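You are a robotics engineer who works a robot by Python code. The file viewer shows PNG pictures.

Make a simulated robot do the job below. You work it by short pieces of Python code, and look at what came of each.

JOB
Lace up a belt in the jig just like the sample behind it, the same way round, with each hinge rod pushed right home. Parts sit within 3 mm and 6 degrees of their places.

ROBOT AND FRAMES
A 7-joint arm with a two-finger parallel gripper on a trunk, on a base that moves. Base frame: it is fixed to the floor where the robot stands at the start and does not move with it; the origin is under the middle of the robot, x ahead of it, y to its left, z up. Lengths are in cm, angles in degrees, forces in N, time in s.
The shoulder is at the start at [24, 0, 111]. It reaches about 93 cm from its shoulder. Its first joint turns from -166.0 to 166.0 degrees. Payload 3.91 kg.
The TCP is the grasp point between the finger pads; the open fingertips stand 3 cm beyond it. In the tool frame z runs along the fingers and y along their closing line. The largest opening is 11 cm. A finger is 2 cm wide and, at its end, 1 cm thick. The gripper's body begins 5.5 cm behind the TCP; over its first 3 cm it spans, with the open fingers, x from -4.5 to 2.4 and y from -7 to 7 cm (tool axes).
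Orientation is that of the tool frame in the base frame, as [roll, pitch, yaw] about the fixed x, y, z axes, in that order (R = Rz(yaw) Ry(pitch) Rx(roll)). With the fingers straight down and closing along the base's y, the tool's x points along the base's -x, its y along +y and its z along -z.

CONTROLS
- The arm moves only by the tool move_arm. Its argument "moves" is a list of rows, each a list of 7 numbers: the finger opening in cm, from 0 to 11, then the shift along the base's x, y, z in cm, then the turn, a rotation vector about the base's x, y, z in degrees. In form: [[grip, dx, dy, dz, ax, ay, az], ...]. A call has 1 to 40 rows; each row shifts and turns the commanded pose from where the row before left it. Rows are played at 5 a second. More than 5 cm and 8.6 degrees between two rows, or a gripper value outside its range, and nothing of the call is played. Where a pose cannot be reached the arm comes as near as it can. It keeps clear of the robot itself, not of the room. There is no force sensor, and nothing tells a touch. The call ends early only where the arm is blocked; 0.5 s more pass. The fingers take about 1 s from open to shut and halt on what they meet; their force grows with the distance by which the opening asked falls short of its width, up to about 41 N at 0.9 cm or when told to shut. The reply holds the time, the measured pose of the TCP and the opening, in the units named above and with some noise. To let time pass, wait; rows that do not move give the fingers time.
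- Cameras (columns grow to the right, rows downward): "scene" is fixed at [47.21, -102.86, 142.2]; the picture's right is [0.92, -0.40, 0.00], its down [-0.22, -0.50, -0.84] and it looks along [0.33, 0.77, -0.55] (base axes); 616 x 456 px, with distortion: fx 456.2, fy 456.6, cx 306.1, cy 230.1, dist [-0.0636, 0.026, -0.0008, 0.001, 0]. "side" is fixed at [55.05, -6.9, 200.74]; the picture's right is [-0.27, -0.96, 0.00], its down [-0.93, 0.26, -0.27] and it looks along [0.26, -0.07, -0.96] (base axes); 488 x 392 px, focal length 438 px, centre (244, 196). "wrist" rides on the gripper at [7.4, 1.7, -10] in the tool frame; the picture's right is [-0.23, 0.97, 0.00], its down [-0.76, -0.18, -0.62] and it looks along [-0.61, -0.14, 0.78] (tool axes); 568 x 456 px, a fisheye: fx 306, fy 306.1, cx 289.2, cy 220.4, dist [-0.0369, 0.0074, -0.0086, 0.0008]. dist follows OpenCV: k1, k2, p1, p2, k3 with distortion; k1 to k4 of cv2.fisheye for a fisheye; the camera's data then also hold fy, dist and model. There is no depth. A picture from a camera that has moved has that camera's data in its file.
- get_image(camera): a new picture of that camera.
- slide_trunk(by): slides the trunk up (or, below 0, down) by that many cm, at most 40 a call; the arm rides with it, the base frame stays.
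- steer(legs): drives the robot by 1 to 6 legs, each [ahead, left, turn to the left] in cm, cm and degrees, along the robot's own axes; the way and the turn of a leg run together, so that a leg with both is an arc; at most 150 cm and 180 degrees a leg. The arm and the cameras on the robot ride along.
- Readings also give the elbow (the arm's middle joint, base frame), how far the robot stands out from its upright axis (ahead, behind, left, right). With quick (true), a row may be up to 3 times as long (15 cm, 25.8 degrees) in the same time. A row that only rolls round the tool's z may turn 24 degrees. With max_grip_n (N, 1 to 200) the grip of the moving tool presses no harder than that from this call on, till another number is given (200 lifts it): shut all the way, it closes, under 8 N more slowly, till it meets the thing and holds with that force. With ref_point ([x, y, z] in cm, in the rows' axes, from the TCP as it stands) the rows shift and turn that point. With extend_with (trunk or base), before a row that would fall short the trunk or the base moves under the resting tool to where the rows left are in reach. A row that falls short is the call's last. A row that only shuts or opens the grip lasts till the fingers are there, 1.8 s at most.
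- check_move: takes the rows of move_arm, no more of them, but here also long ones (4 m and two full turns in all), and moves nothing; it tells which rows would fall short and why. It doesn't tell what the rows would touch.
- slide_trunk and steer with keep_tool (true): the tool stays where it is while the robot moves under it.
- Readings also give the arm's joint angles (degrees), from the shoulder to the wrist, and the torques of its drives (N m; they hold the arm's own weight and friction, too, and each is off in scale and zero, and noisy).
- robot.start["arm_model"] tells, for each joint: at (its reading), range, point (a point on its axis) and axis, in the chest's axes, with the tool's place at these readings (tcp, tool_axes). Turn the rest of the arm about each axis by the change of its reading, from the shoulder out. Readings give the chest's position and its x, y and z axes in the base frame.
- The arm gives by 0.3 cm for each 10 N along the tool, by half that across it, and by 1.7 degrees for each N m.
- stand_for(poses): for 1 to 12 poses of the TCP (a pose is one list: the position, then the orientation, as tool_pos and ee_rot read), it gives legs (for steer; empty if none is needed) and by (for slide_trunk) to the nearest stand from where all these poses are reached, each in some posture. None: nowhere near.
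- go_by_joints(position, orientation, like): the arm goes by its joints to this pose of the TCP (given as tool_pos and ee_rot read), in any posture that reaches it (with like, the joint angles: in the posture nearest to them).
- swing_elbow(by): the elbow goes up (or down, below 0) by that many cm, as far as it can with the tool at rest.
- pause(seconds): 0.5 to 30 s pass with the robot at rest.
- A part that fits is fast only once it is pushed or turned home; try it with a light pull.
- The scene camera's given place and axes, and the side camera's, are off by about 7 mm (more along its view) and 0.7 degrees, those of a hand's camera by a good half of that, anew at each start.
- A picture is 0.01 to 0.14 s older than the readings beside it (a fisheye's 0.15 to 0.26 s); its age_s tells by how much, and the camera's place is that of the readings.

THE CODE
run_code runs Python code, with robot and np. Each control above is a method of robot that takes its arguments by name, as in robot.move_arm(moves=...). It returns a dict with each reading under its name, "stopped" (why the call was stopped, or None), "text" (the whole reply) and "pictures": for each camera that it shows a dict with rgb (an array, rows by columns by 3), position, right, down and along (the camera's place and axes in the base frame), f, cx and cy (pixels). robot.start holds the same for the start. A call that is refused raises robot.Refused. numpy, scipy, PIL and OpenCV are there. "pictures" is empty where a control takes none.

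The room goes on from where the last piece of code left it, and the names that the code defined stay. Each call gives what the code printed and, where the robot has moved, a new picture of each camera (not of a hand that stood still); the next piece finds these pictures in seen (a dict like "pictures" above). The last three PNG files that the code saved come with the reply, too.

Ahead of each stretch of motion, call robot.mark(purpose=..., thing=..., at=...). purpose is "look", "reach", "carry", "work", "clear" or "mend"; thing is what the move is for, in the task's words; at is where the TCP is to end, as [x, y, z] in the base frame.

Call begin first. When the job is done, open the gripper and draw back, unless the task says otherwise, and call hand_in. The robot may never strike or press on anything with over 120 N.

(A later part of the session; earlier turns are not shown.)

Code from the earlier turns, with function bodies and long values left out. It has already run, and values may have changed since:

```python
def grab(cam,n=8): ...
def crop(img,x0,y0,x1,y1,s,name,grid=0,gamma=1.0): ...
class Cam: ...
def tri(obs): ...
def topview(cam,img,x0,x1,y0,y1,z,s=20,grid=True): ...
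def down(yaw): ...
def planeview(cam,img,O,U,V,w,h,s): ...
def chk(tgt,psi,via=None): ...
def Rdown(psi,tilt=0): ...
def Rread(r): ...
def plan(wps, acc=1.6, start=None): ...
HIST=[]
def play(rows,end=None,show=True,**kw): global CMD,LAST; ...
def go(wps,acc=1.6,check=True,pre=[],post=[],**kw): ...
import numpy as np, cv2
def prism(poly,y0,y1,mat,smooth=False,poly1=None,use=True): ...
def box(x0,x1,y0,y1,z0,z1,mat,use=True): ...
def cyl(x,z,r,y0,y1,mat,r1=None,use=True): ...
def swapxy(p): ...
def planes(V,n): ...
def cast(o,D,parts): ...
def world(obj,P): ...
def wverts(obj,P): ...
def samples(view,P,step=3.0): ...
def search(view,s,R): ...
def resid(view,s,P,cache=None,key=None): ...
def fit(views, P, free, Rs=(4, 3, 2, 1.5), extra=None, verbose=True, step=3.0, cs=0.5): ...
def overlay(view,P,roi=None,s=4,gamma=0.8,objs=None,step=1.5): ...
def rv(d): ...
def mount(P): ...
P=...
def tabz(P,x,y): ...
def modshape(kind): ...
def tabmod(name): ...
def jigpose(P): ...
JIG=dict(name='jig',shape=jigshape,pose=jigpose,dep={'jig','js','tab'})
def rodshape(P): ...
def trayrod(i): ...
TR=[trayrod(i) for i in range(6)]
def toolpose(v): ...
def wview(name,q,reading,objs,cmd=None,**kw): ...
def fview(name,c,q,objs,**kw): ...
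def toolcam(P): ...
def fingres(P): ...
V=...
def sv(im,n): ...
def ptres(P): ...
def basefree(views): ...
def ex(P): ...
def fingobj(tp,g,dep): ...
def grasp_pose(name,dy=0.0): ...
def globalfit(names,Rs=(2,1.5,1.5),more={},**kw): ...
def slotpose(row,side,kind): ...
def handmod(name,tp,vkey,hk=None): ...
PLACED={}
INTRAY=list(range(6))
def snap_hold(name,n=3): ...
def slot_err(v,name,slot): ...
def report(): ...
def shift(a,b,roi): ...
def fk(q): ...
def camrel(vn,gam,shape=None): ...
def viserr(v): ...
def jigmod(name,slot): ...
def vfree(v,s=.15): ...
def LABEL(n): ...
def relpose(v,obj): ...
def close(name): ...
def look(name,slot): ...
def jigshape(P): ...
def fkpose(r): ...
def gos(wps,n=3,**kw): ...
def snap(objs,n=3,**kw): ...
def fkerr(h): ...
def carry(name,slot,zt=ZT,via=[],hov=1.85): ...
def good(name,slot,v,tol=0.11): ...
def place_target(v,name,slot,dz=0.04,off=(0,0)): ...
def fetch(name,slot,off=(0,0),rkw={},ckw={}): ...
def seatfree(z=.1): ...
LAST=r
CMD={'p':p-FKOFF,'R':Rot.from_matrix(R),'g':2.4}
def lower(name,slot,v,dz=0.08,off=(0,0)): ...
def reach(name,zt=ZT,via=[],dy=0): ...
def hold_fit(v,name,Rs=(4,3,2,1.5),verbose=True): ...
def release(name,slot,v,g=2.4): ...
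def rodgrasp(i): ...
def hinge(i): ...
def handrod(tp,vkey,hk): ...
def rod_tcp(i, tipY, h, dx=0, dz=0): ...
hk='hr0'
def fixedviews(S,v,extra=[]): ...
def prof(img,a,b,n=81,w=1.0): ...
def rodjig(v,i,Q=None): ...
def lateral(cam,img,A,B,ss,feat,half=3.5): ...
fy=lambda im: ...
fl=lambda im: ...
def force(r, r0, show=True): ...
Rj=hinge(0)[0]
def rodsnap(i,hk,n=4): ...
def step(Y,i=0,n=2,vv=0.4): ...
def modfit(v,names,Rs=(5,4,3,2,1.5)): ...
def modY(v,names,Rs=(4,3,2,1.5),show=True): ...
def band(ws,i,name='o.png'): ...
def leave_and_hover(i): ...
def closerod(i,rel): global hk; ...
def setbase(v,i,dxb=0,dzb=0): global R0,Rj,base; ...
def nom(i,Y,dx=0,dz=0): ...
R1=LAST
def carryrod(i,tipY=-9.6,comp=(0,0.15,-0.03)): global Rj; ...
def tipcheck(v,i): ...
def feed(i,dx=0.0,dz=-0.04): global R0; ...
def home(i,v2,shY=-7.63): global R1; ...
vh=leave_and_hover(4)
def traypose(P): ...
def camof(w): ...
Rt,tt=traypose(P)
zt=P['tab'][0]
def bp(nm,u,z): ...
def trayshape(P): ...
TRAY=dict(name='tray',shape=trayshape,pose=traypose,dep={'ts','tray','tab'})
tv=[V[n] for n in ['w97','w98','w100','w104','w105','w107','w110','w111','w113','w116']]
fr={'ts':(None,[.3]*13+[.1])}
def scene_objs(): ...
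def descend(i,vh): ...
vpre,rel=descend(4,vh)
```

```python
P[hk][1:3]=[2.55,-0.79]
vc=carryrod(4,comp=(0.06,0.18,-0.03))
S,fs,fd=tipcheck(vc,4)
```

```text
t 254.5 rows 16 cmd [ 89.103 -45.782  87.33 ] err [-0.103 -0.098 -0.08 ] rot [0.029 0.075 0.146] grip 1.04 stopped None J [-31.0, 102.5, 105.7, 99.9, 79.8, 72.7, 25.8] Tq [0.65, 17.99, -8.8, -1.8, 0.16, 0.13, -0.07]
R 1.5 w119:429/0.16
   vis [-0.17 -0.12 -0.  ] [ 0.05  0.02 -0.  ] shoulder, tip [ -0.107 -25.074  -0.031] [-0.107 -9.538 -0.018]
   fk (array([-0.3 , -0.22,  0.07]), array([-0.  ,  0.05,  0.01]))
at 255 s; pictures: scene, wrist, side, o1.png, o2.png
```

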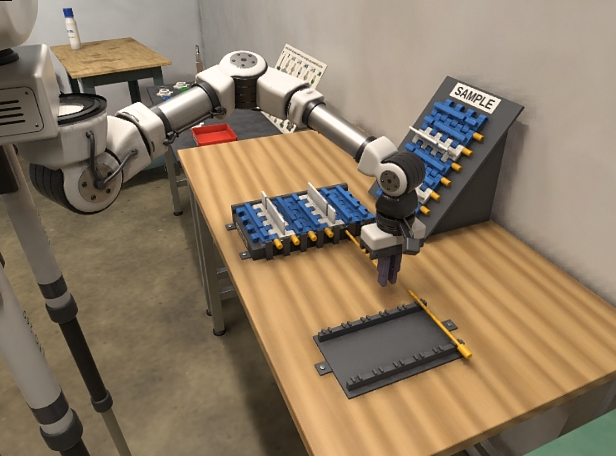

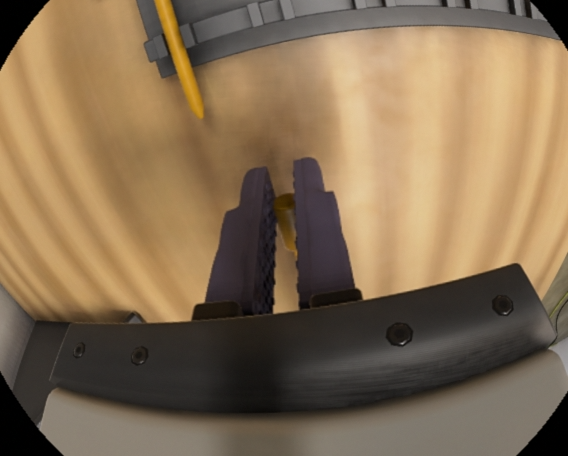

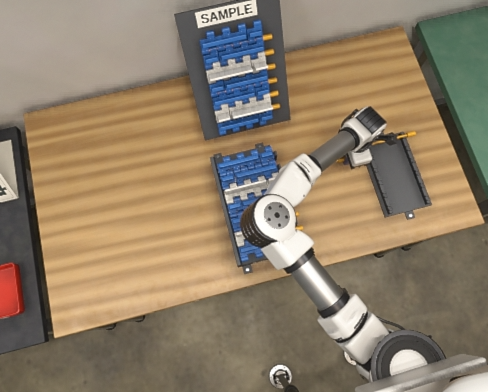

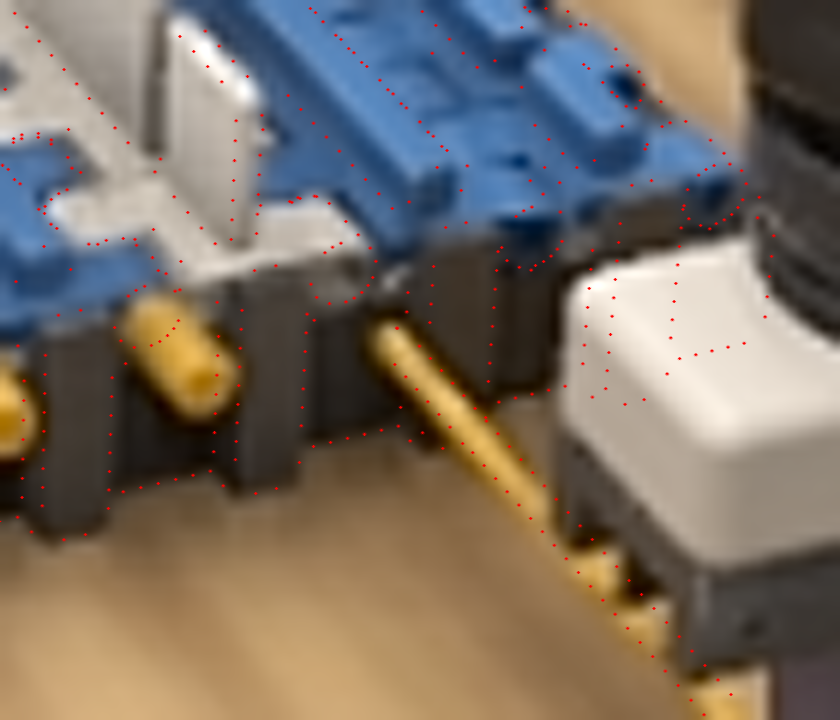

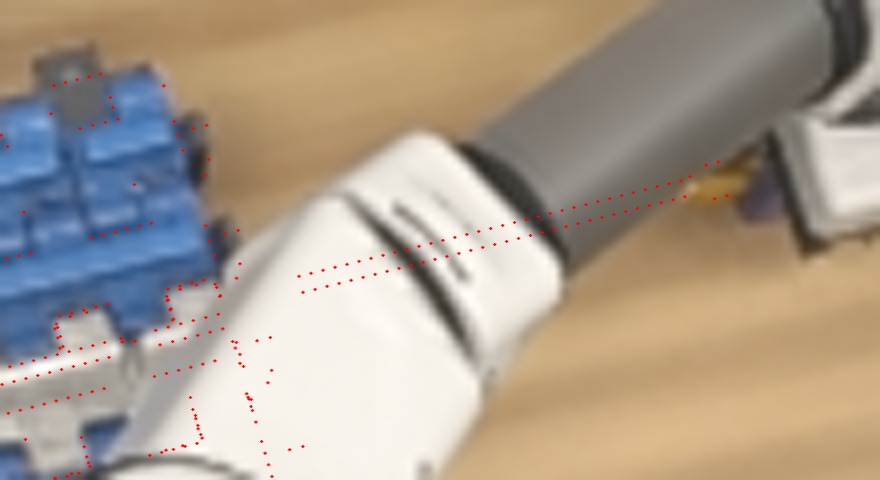

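```python
v2=feed(4,dx=0.09,dz=-0.04)
if v2:
    modY(v2,['WL1','BS5','BL4','WS2','BL3','BS2'])
    sv(overlay(v2,P,(150,140,450,330),4),'o1.png')
```

```text
t 256.0 rows 6 cmd [ 89.176 -42.663  87.32 ] err [ 0.064 -0.217  0.08 ] rot [0.029 0.075 0.146] grip 1.04 stopped None J [-34.9, 102.9, 105.7, 101.0, 79.7, 72.5, 28.6] Tq [-0.03, 17.9, -8.81, -1.13, 0.26, 0.09, -0.03]
   force on tool [-0.  -0.5  0.3] moment [0.08 0.07 0.04]
   fk (array([-0.11, -0.25,  0.18]), array([0.02, 0.09, 0.11]))
t 257.9 rows 8 cmd [ 89.26  -36.164  87.32 ] err [ 0.09  -0.066 -0.08 ] rot [0.029 0.075 0.146] grip 1.04 stopped None J [-43.2, 103.3, 105.9, 103.1, 80.0, 71.8, 35.0] Tq [0.34, 17.82, -9.06, -0.94, 0.04, 0.11, -0.1]
   force on tool [ 0.9  0.1 -0.3] moment [ 0.05  0.07 -0.02]
   fk (array([-0.11, -0.19,  0.03]), array([-0.05,  0.03, -0.  ]))
t 259.8 rows 9 cmd [ 89.346 -29.564  87.319] err [-0.116 -0.056  0.141] rot [-0.071  0.077  0.146] grip 1.04 stopped None J [-50.9, 103.7, 105.9, 103.5, 79.7, 71.7, 42.3] Tq [0.3, 17.43, -8.24, -1.35, 0.23, 0.18, -0.14]
   force on tool [ 0.2 -0.3  1.6] moment [-0.02  0.05 -0.05]
   fk (array([-0.22, -0.2 ,  0.2 ]), array([-0.03,  0.05,  0.12]))
R 1.5 w120:436/0.20
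   vis [-0.07 -0.15  0.07] [-0.11  0.1   0.07] shoulder, tip [ 0.017 -8.891  0.022] [-0.002  6.645 -0.008]
   modules Y {'WL1': '0.16 (15)', 'BS5': '0.19 (20)', 'BL4': '0.13 (26)', 'WS2': '0.07 (5)', 'BL3': '-0.04 (2)', 'BS2': '-0.09 (19)'}
at 260 s; pictures: scene, wrist, side, o1.png
```

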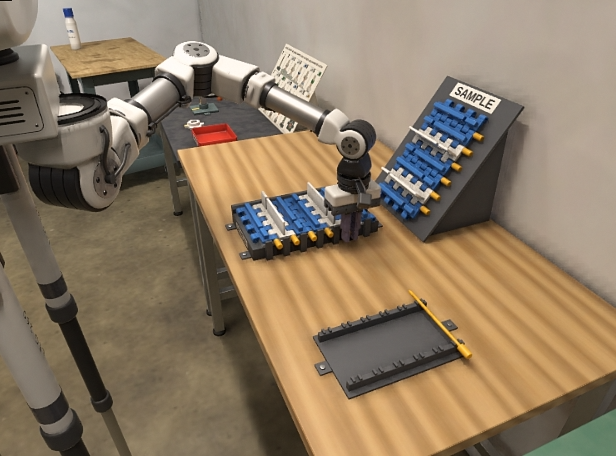

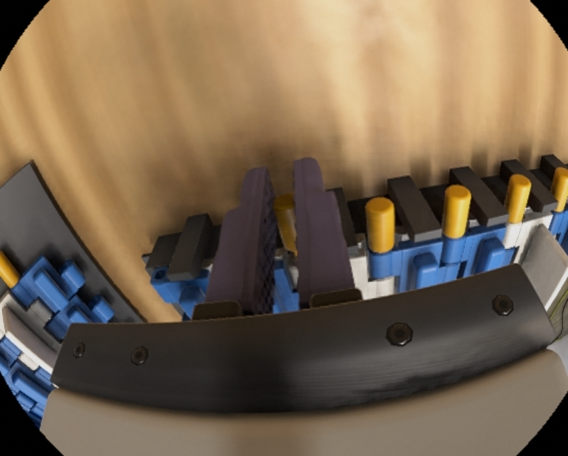

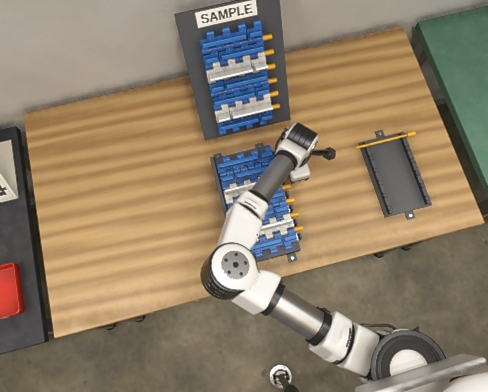

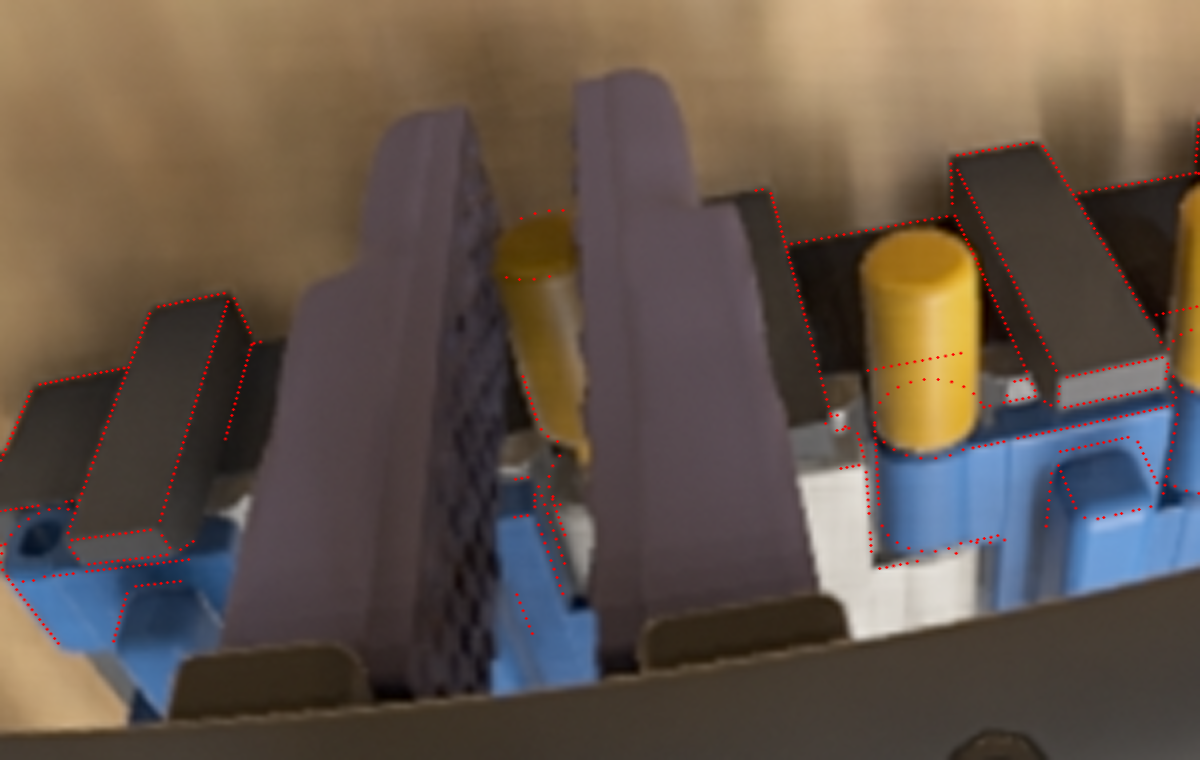

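```python
f,v3=home(4,v2,shY=-7.68)
```

```text
t 261.1 rows 6 cmd [ 89.353 -28.347  87.373] err [ 0.027 -0.213 -0.103] rot [0.029 0.075 0.146] grip 1.04 stopped None J [-52.1, 103.7, 106.0, 103.3, 79.7, 71.6, 43.8] Tq [0.43, 17.32, -8.92, -1.31, 0.16, 0.12, -0.07]
   force on tool [ 0.1  0.4 -1.1] moment [ 0.03 -0.01  0.06]
R 1.5 w121:446/0.20
   vis [-0.07 -0.2  -0.02] [-0.04  0.07  0.01] shoulder, tip [ 0.009 -7.723 -0.009] [ 0.006  7.813 -0.02 ]
w120 [31 31 29 30 30 36 46 41 27 22 26 28 28 28 30 33] [ 98 100 101 104 105 106 108  95  75  64]
w121 [ 32  32  31  30  30  35  48  58  62  69  95 116 127 127 127 127] [91 93 94 95 96 95 94 88 79 81]
w96 [35 34 40 54 55 25 20 54 84 94 96 97 97 96 96 95] [107 107 108 110  89  35   9  26  44  47]
at 261 s; pictures: scene, wrist, side, o.png, o1.png
```

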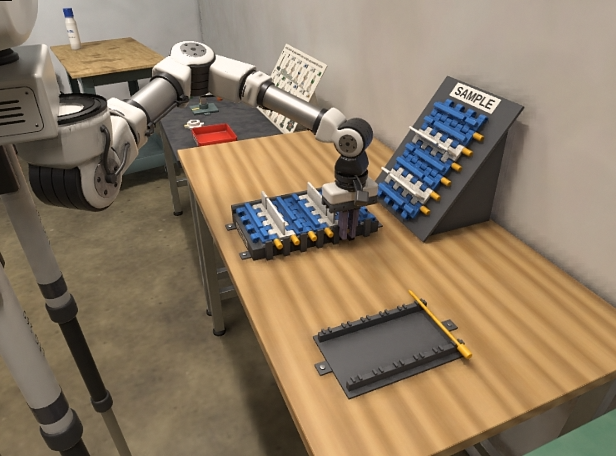

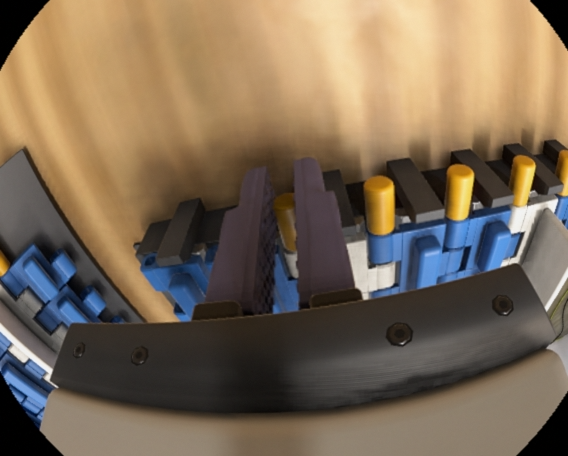

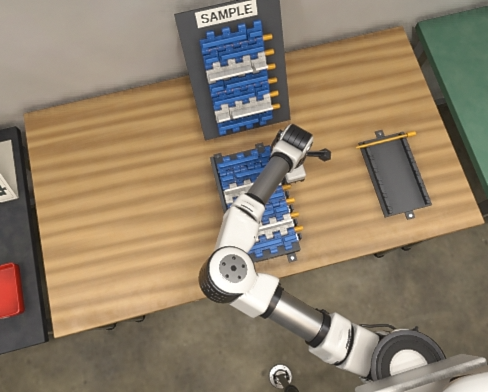

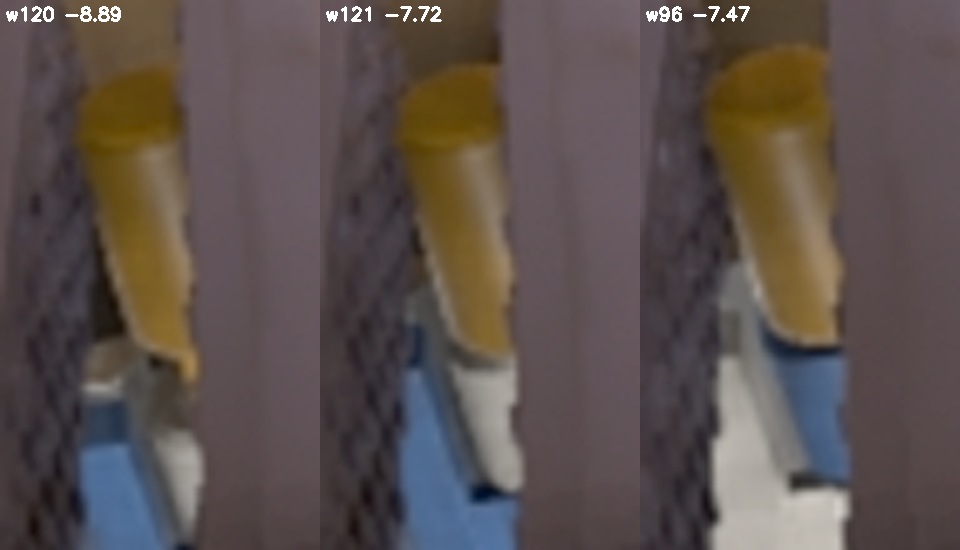

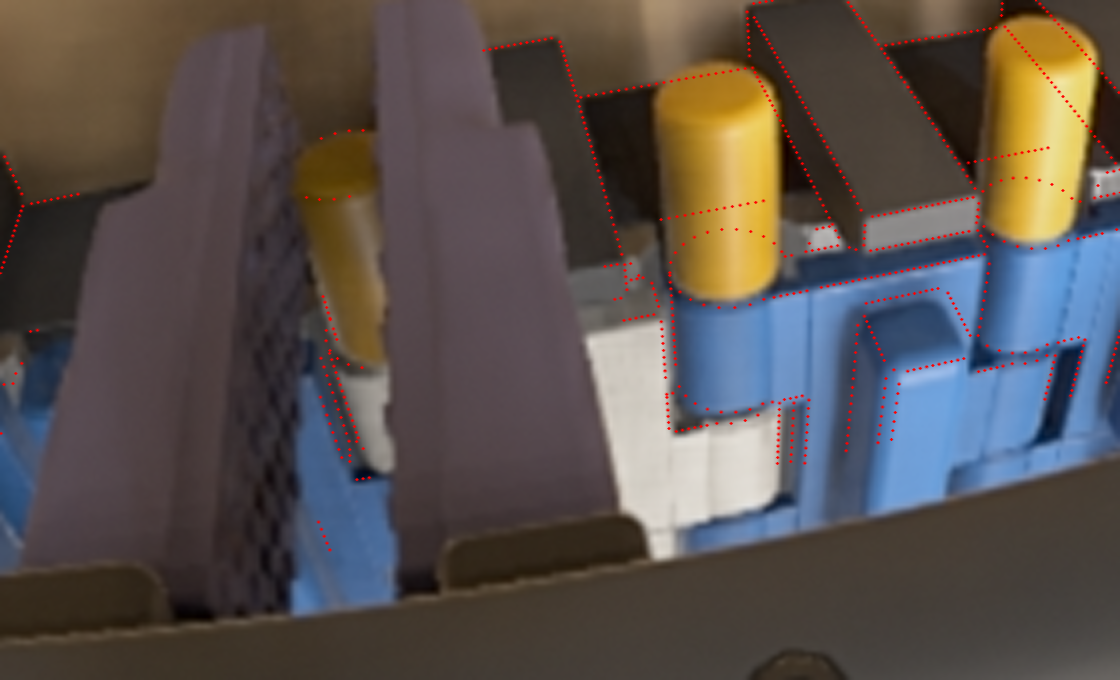

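```python
modY(v3,['BS5','BL4','WS2'])
gos([dict(p=CMD['p']+Rj@[0,0.13,0.02],v=0.3)],n=2,acc=0.5,check=False)
f=force(LAST,R1); v4=rodsnap(4,hk); modY(v4,['BS5','BL4','WS2'])
band([v3,v4,V['w103']],4); sv(overlay(v4,P,(200,160,480,330),4),'o1.png')
```

```text
modules Y {'BS5': '0.20 (27)', 'BL4': '0.15 (31)', 'WS2': '0.18 (7)'}
t 262.2 rows 4 cmd [ 89.355 -28.217  87.393] err [-0.125 -0.243  0.087] rot [-0.171  0.078  0.046] grip 1.04 stopped None J [-52.3, 103.6, 105.9, 103.2, 79.5, 71.6, 44.0] Tq [-1.7, 18.12, -8.19, -3.0, 0.84, 0.69, -0.01]
   force on tool [-0.8 -4.1 -1.5] moment [ 0.04 -0.04  0.11]
R 1.5 w122:445/0.18
   vis [-0.09 -0.29  0.05] [-0.27  0.09  0.03] shoulder, tip [-0.012 -7.686  0.067] [-0.021  7.849 -0.006]
   modules Y {'BS5': '0.20 (27)', 'BL4': '0.16 (31)', 'WS2': '0.27 (8)'}
w121 [ 32  32  31  30  30  35  48  58  62  69  95 116 127 127 127 127] [91 93 94 95 96 95 94 88 79 81]
w122 [ 31  31  30  30  30  35  49  60  65  72  97 116 124 124 124 124] [90 92 94 95 96 94 94 89 82 84]
w103 [ 35  33  33  36  46  57  31  58 106 116 117 119 120 118 118 117] [111 111 114 116 116 109  62  75 118 128]
at 262 s; pictures: scene, wrist, side, o.png, o1.png
```

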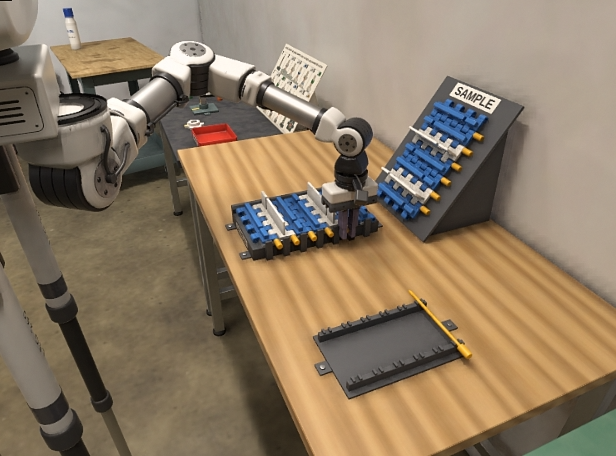

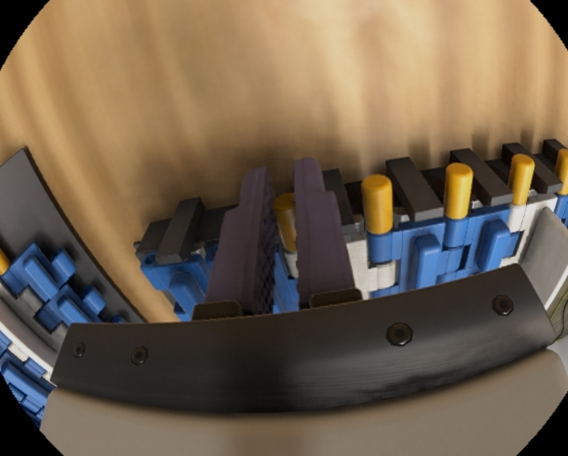

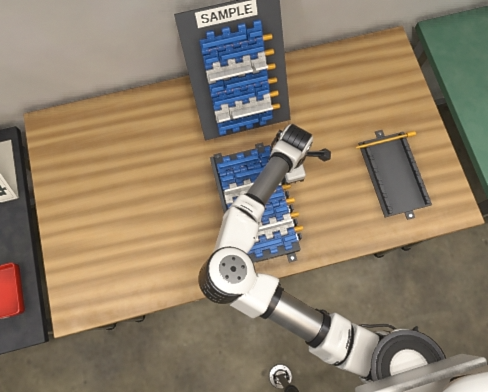

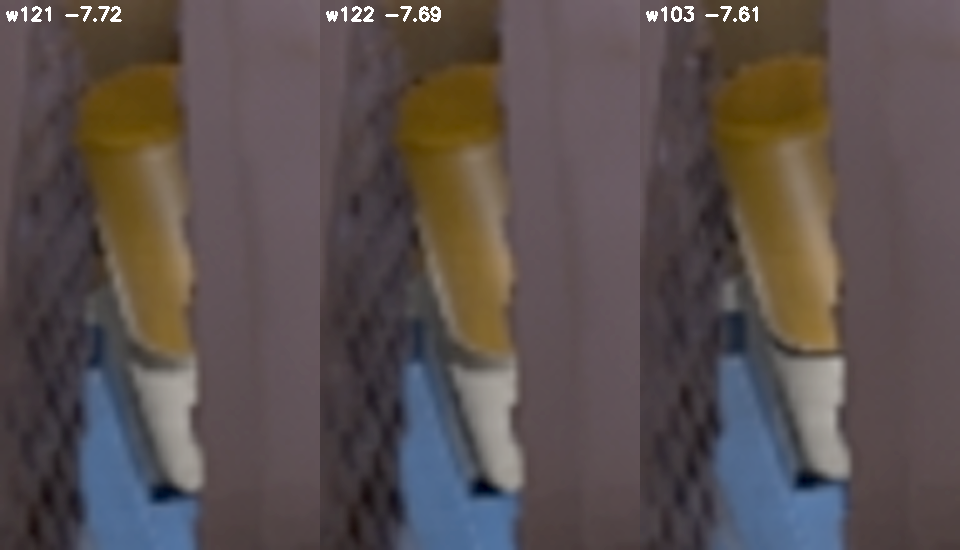

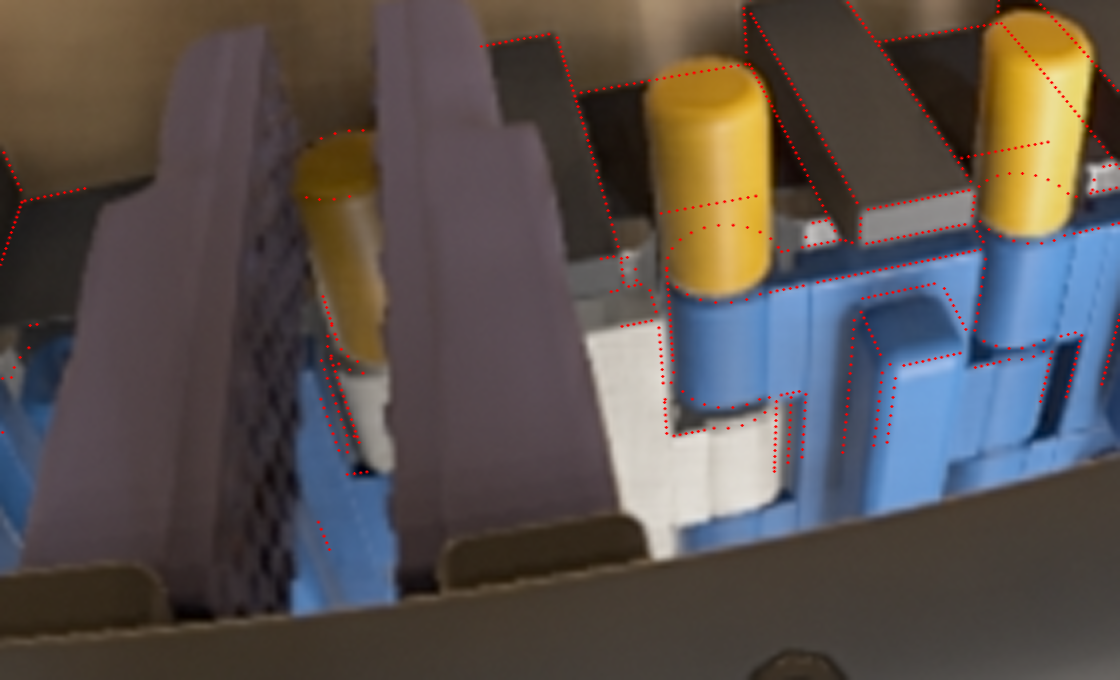

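```python
print(P['js'].round(3),P['ms'].round(3))
gos([dict(p=CMD['p']+Rj@[0,-0.27,0.02],v=0.3)],n=2,acc=0.5,check=False)
f=force(LAST,R1); v5=rodsnap(4,hk); modY(v5,['BS5','BL4','WS2','BS2'])
band([v3,v4,v5],4); sv(overlay(v5,P,(200,160,480,330),4),'o1.png')
```

```text
[ 0.959  1.35   0.714  7.983  4.    15.466 -7.958  8.062  9.376  1.782 -8.038 -8.969  0.684  1.822] [0.697 0.869 1.132 0.639 0.002 0.119 0.    2.    2.   ]
t 263.0 rows 4 cmd [ 89.352 -28.487  87.413] err [-0.022 -0.123  0.067] rot [ 0.03   0.175 -0.054] grip 1.04 stopped None J [-52.1, 103.8, 105.9, 103.4, 79.6, 71.8, 43.7] Tq [0.28, 17.59, -9.03, -1.12, 0.07, 0.13, -0.12]
   force on tool [ 0.5  0.4 -1.7] moment [0.06 0.01 0.01]
R 1.5 w123:446/0.19
   vis [-0.08 -0.07  0.08] [0.   0.11 0.07] shoulder, tip [-0.    -7.734  0.132] [-0.018  7.802  0.131]
   modules Y {'BS5': '0.20 (26)', 'BL4': '0.15 (31)', 'WS2': '0.16 (7)', 'BS2': '-0.11 (28)'}
w121 [ 32  32  31  30  30  35  48  58  62  69  95 116 127 127 127 127] [91 93 94 95 96 95 94 88 79 81]
w122 [ 31  31  30  30  30  35  49  60  65  72  97 116 124 124 124 124] [90 92 94 95 96 94 94 89 82 84]
w123 [ 34  34  33  33  34  43  59  63  74 113 122 123 125 126 126 124] [ 98 100 102 105 107 110 111  96  94 126]
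at 263 s; pictures: scene, wrist, side, o.png, o1.png
```

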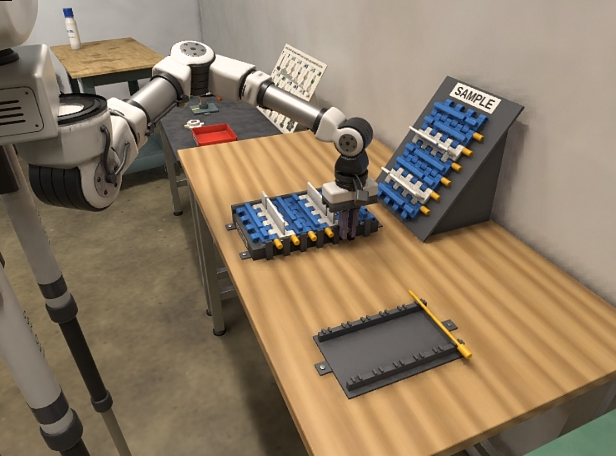

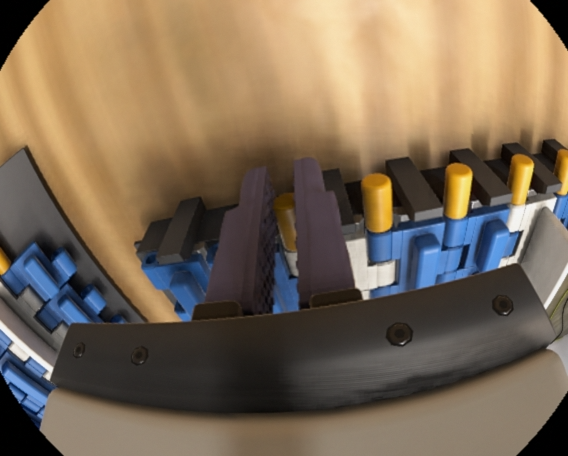

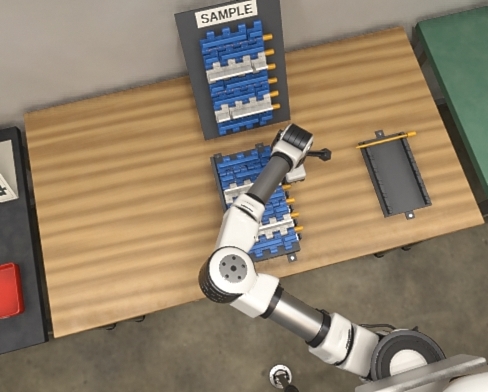

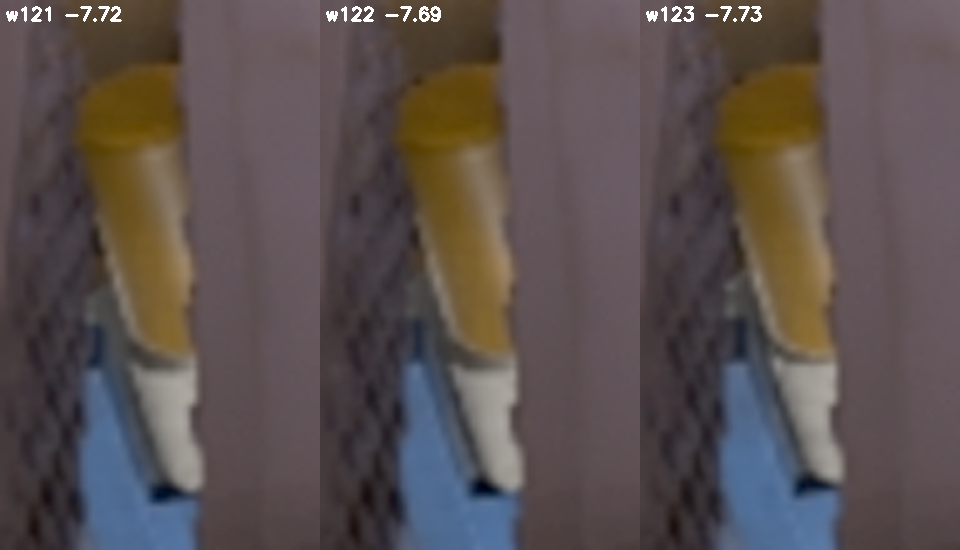

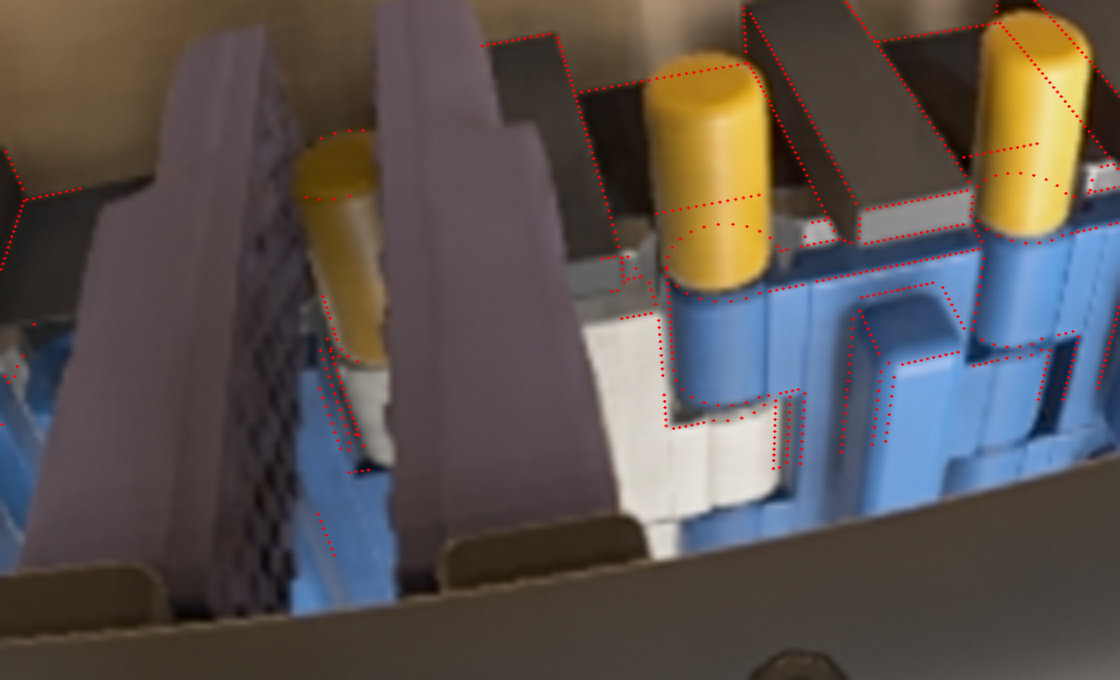

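```python
vh=leave_and_hover(5)
print(fkerr(HIST[-1]))
sv(overlay(vh,P,(160,60,560,330),3),'o.png')
```

```text
t 267.1 rows 16 cmd [ 91.239 -67.892  89.171] err [0.081 0.002 0.149] rot [ 0.003  0.2   -0.051] grip 2.45 stopped None J [2.2, 98.8, 104.9, 69.3, 76.2, 79.4, 22.3] Tq [-0.4, 21.82, -8.27, -1.5, 0.15, 0.0, -0.09]
R 1.5 w124:582/0.27
vis [-0.12 -0.06  0.22] [-0.06  0.11  0.01] rod rel [ 0.128  2.647 -3.964  0.057 -0.111 -0.006]
(array([-0.21, -0.1 ,  0.31]), array([-0.05,  0.09,  0.06]))
at 267 s; pictures: scene, wrist, side, o.png
```

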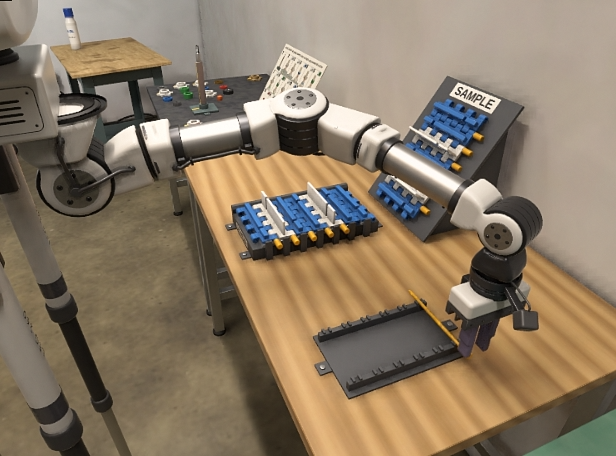

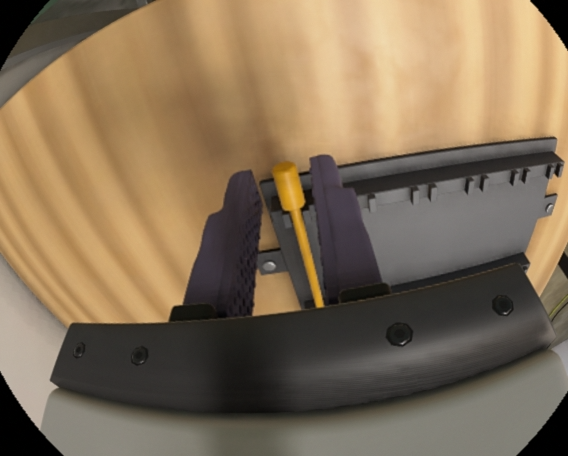

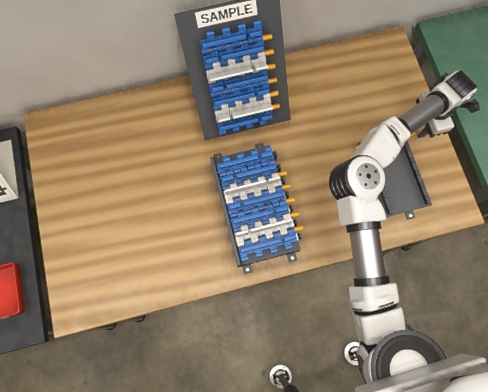

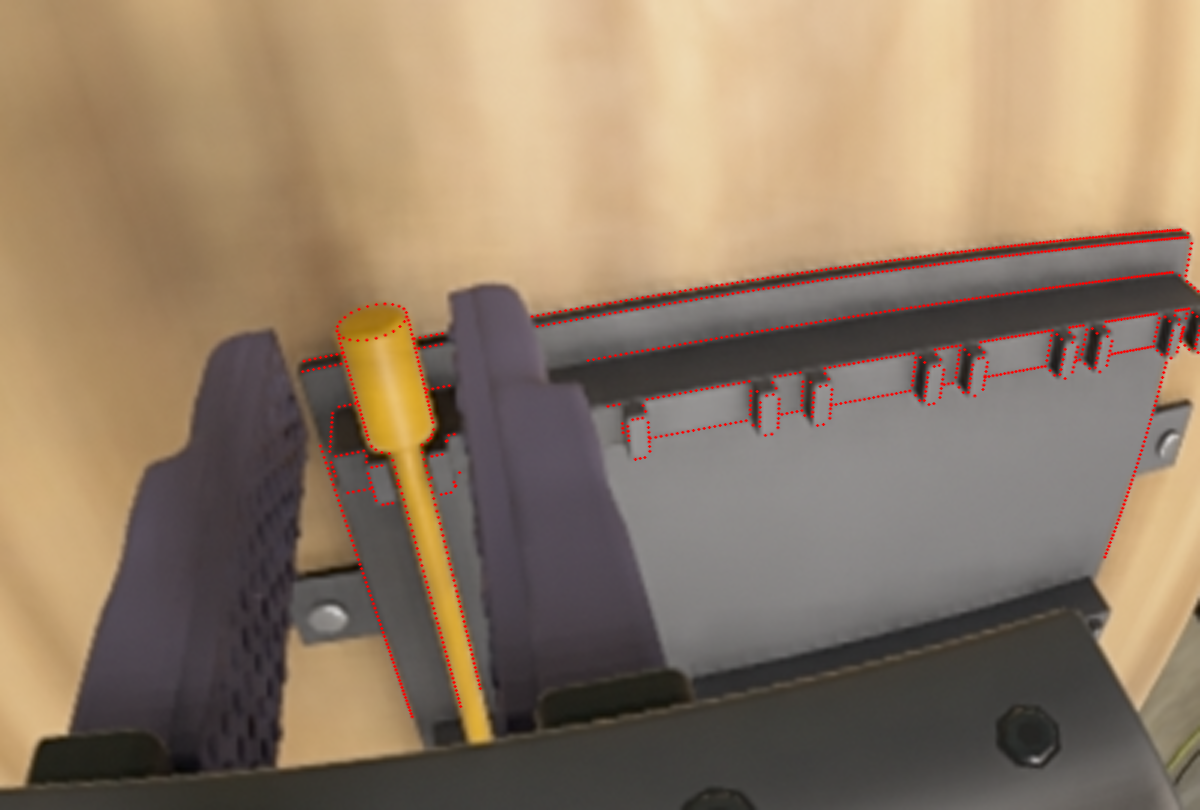

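```python
def descend(i,vh):
    gp,gR=rodgrasp(i); e,er=viserr(vh); c=0.4*e+0.6*np.array([-0.1,-0.28,0.05])
    gos([dict(p=gp-c,R=gR,v=1.6)],n=2,acc=1.2,check=False)
    v=snap(scene_objs(),4); v['skip']=list(PLACED)
    fit([v],P,vfree(v,.1)); rel=relpose(v,TR[i]); print('vis',*viserr(v),'rod rel',rel.round(3),'fk',fkerr(HIST[-1]))
    return v,rel
vpre,rel=descend(5,vh)
if abs(rel[1]-2.55)<0.25 and abs(rel[0])<0.3 and abs(rel[2]+0.75)<0.2:
    vg=closerod(5,rel); print(fkerr(HIST[-1]))
    sv(overlay(vg,P,(200,140,480,330),4),'o.png')
```

```text
t 268.4 rows 6 cmd [ 91.347 -67.7    86.053] err [-0.247 -0.21   0.197] rot [ 0.003  0.2   -0.051] grip 2.45 stopped None J [2.4, 96.4, 106.5, 69.3, 77.8, 77.1, 22.0] Tq [-0.06, 22.13, -8.18, -1.37, 0.09, 0.14, -0.13]
R 1.5 w125:448/0.30
vis [-0.33 -0.18  0.2 ] [-0.03  0.14  0.04] rod rel [ 0.228  2.572 -0.827  0.033 -0.138 -0.038] fk (array([-0.44, -0.17,  0.25]), array([0.03, 0.14, 0.05]))
t 269.3 rows 2 cmd [ 91.562 -67.7    86.053] err [-0.342 -0.28   0.297] rot [ 0.003  0.2   -0.051] grip 1.04 stopped None J [2.7, 96.3, 106.5, 68.5, 77.7, 77.2, 22.4] Tq [0.47, 22.05, -8.2, -1.55, 0.13, 0.1, -0.11]
R 1.5 w126:392/0.32
after closing [-0.3  -0.25  0.23] [-0.03  0.13  0.06] [-0.016  2.641 -0.862  0.033 -0.129 -0.057] in hand [ 0.013  2.572 -0.827  0.033  0.     0.   ]
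(array([-0.41, -0.25,  0.27]), array([0.  , 0.14, 0.14]))
at 269 s; pictures: scene, wrist, side, o.png
```

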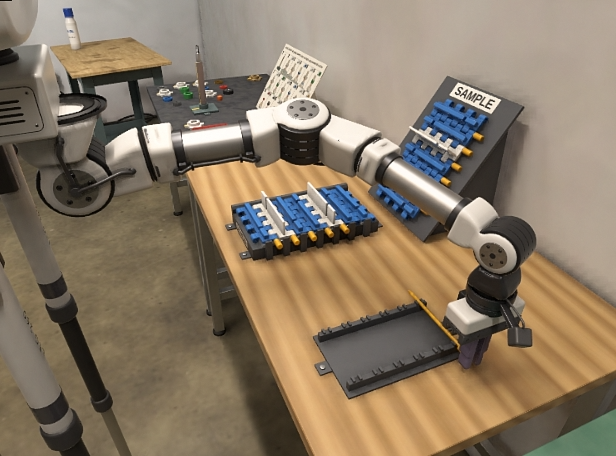

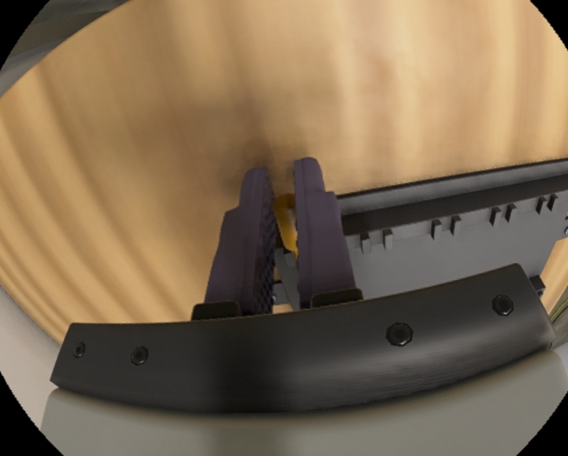

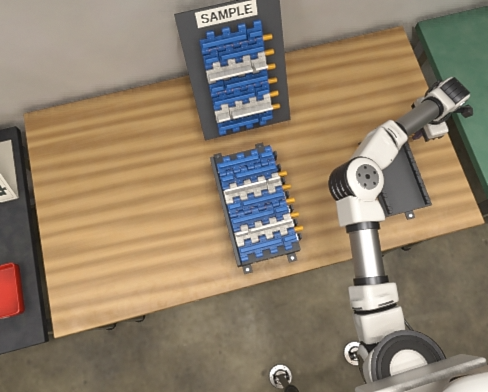

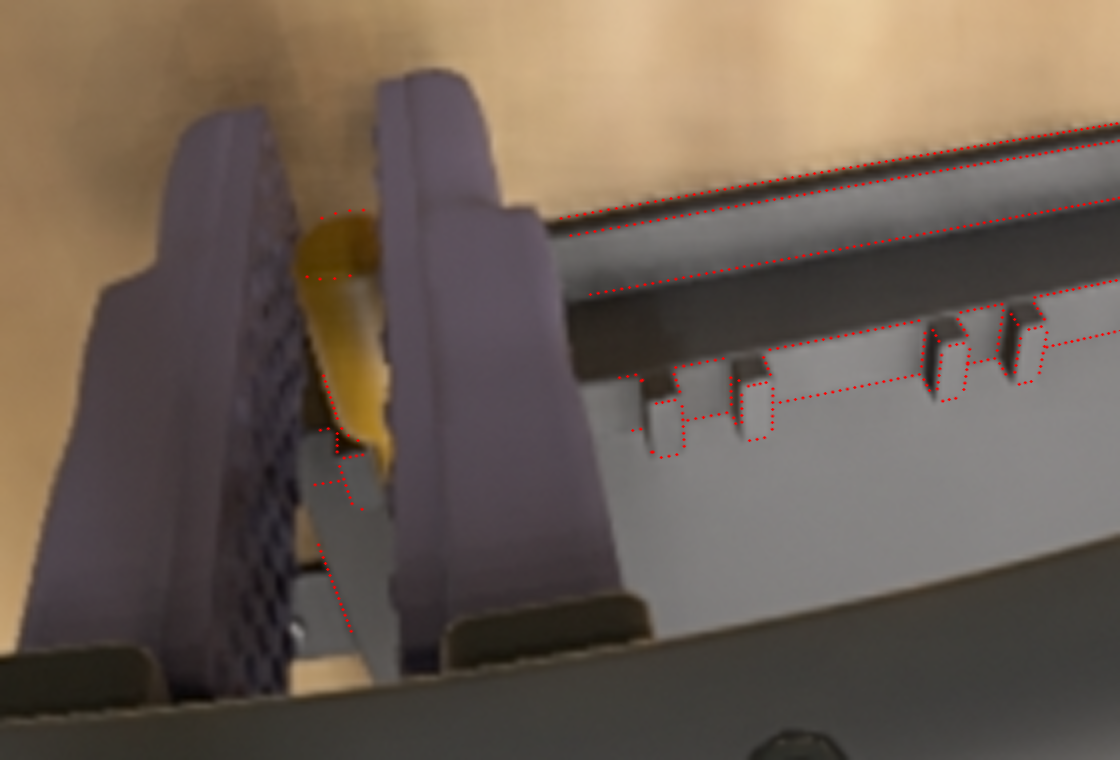

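```python
P[hk][1:3]=[2.645,-0.86]
vc=carryrod(5,comp=(0.12,0.18,-0.04))
S,fs,fd=tipcheck(vc,5)
```

```text
t 272.6 rows 16 cmd [ 93.161 -45.929  87.389] err [ 0.119 -0.291  0.021] rot [-0.062  0.177 -0.054] grip 1.03 stopped None J [-27.1, 101.9, 106.8, 90.1, 77.6, 73.5, 31.9] Tq [0.3, 19.54, -8.97, -1.88, 0.13, 0.07, -0.05]
R 1.5 w127:152/0.29
   vis [-0.02 -0.28  0.  ] [-0.02  0.04  0.02] shoulder, tip [  0.103 -25.239  -0.039] [ 0.096 -9.703 -0.045]
   fk (array([-0.04, -0.16,  0.06]), array([-0.02, -0.03,  0.08]))
at 273 s; pictures: scene, wrist, side, o1.png, o2.png
```

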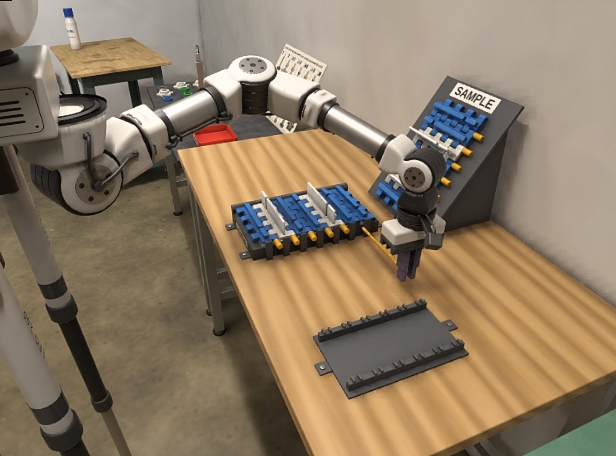

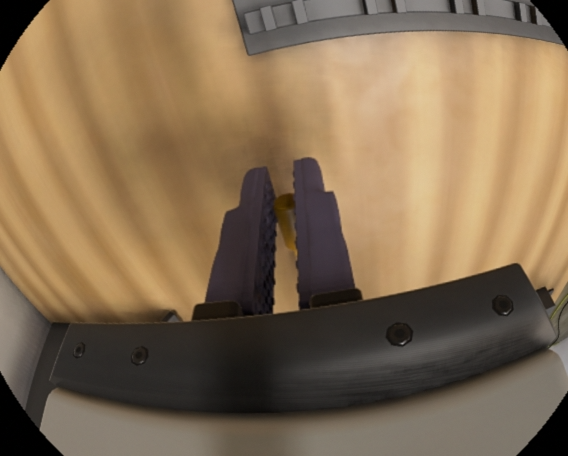

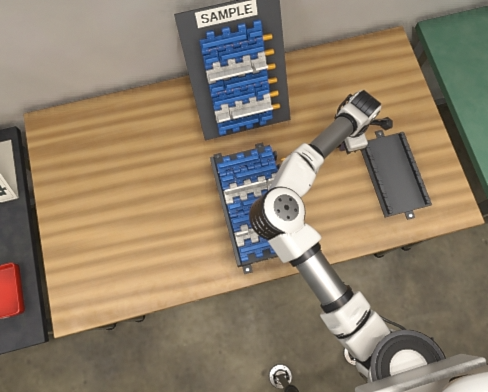

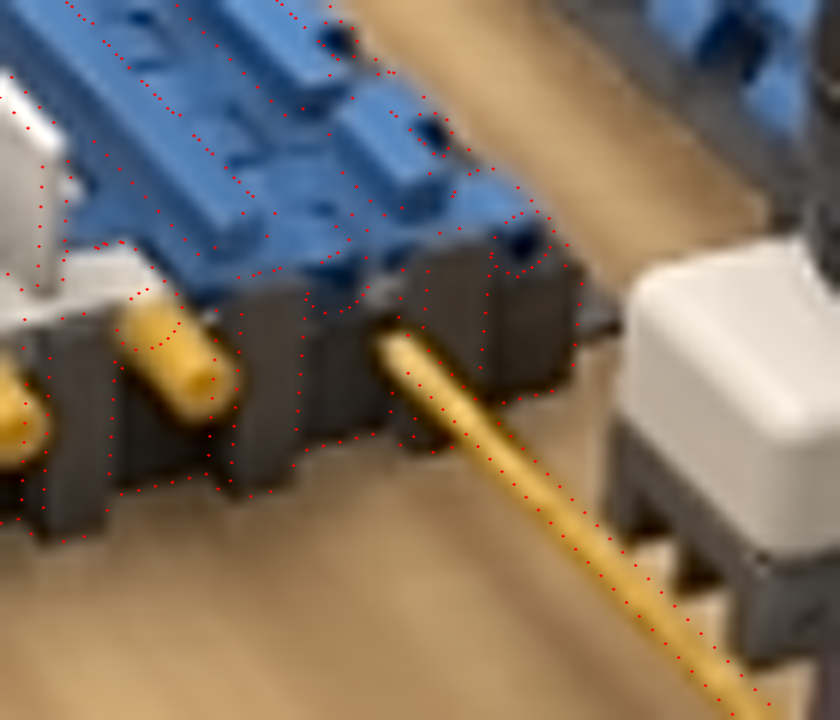

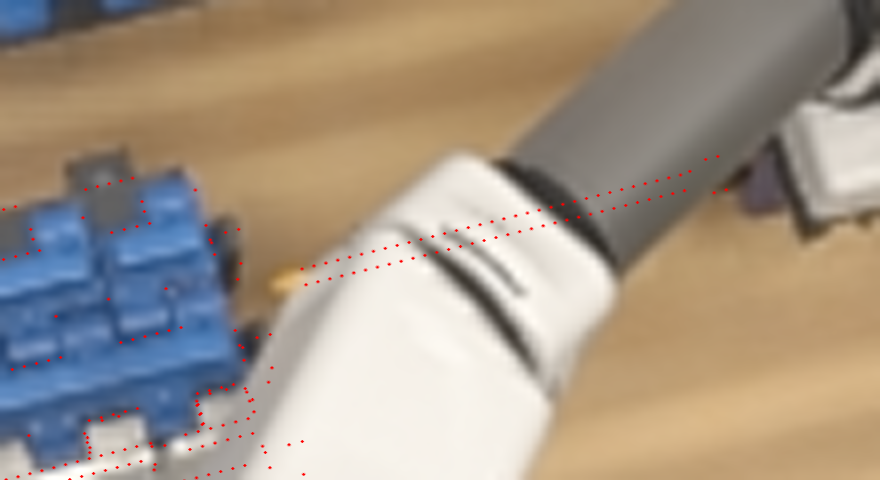

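```python
v2=feed(5,dx=0.09,dz=-0.02)
if v2:
    modY(v2,['BS5','BL4','WS2','BL3','BS2'])
    sv(overlay(v2,P,(150,140,450,330),4),'o1.png')
```

```text
t 274.2 rows 6 cmd [ 93.174 -42.81   87.409] err [-0.064 -0.13   0.171] rot [-0.062  0.177 -0.054] grip 1.03 stopped None J [-31.3, 102.4, 106.7, 92.1, 77.6, 73.2, 34.2] Tq [0.39, 18.36, -8.91, -1.92, 0.11, 0.13, -0.2]
   force on tool [0.1 0.2 1.2] moment [-0.06 -0.   -0.12]
   fk (array([-0.13, -0.04,  0.17]), array([-0.05,  0.02,  0.09]))
t 276.0 rows 8 cmd [ 93.259 -36.311  87.408] err [-0.049 -0.279  0.112] rot [-0.062  0.177 -0.054] grip 1.03 stopped None J [-38.9, 102.8, 106.8, 94.0, 77.8, 72.8, 40.1] Tq [0.33, 18.53, -8.77, -1.73, 0.05, 0.16, -0.04]
   force on tool [0.5 0.  1.1] moment [-0.   -0.02  0.01]
   fk (array([-0.07, -0.03,  0.11]), array([ 0.05,  0.03, -0.02]))
t 277.9 rows 9 cmd [ 93.345 -29.711  87.408] err [-0.105 -0.269  0.162] rot [-0.062  0.177 -0.054] grip 1.03 stopped None J [-46.2, 103.0, 106.8, 94.7, 77.7, 72.7, 46.7] Tq [0.62, 19.08, -8.45, -1.76, 0.1, 0.21, -0.12]
   force on tool [0.5 0.1 1. ] moment [-0.09 -0.01 -0.05]
   fk (array([-0.31, -0.07,  0.13]), array([0.01, 0.14, 0.05]))
R 1.5 w128:332/0.21
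   vis [-0.21 -0.19  0.14] [-0.07  0.13 -0.  ] shoulder, tip [-0.117 -8.934  0.118] [-0.117  6.602  0.099]
   modules Y {'BS5': '0.18 (18)', 'BL4': '0.13 (22)', 'WS2': '0.10 (20)', 'BL3': '0.09 (6)', 'BS2': '0.17 (1)'}
at 278 s; pictures: scene, wrist, side, o1.png
```

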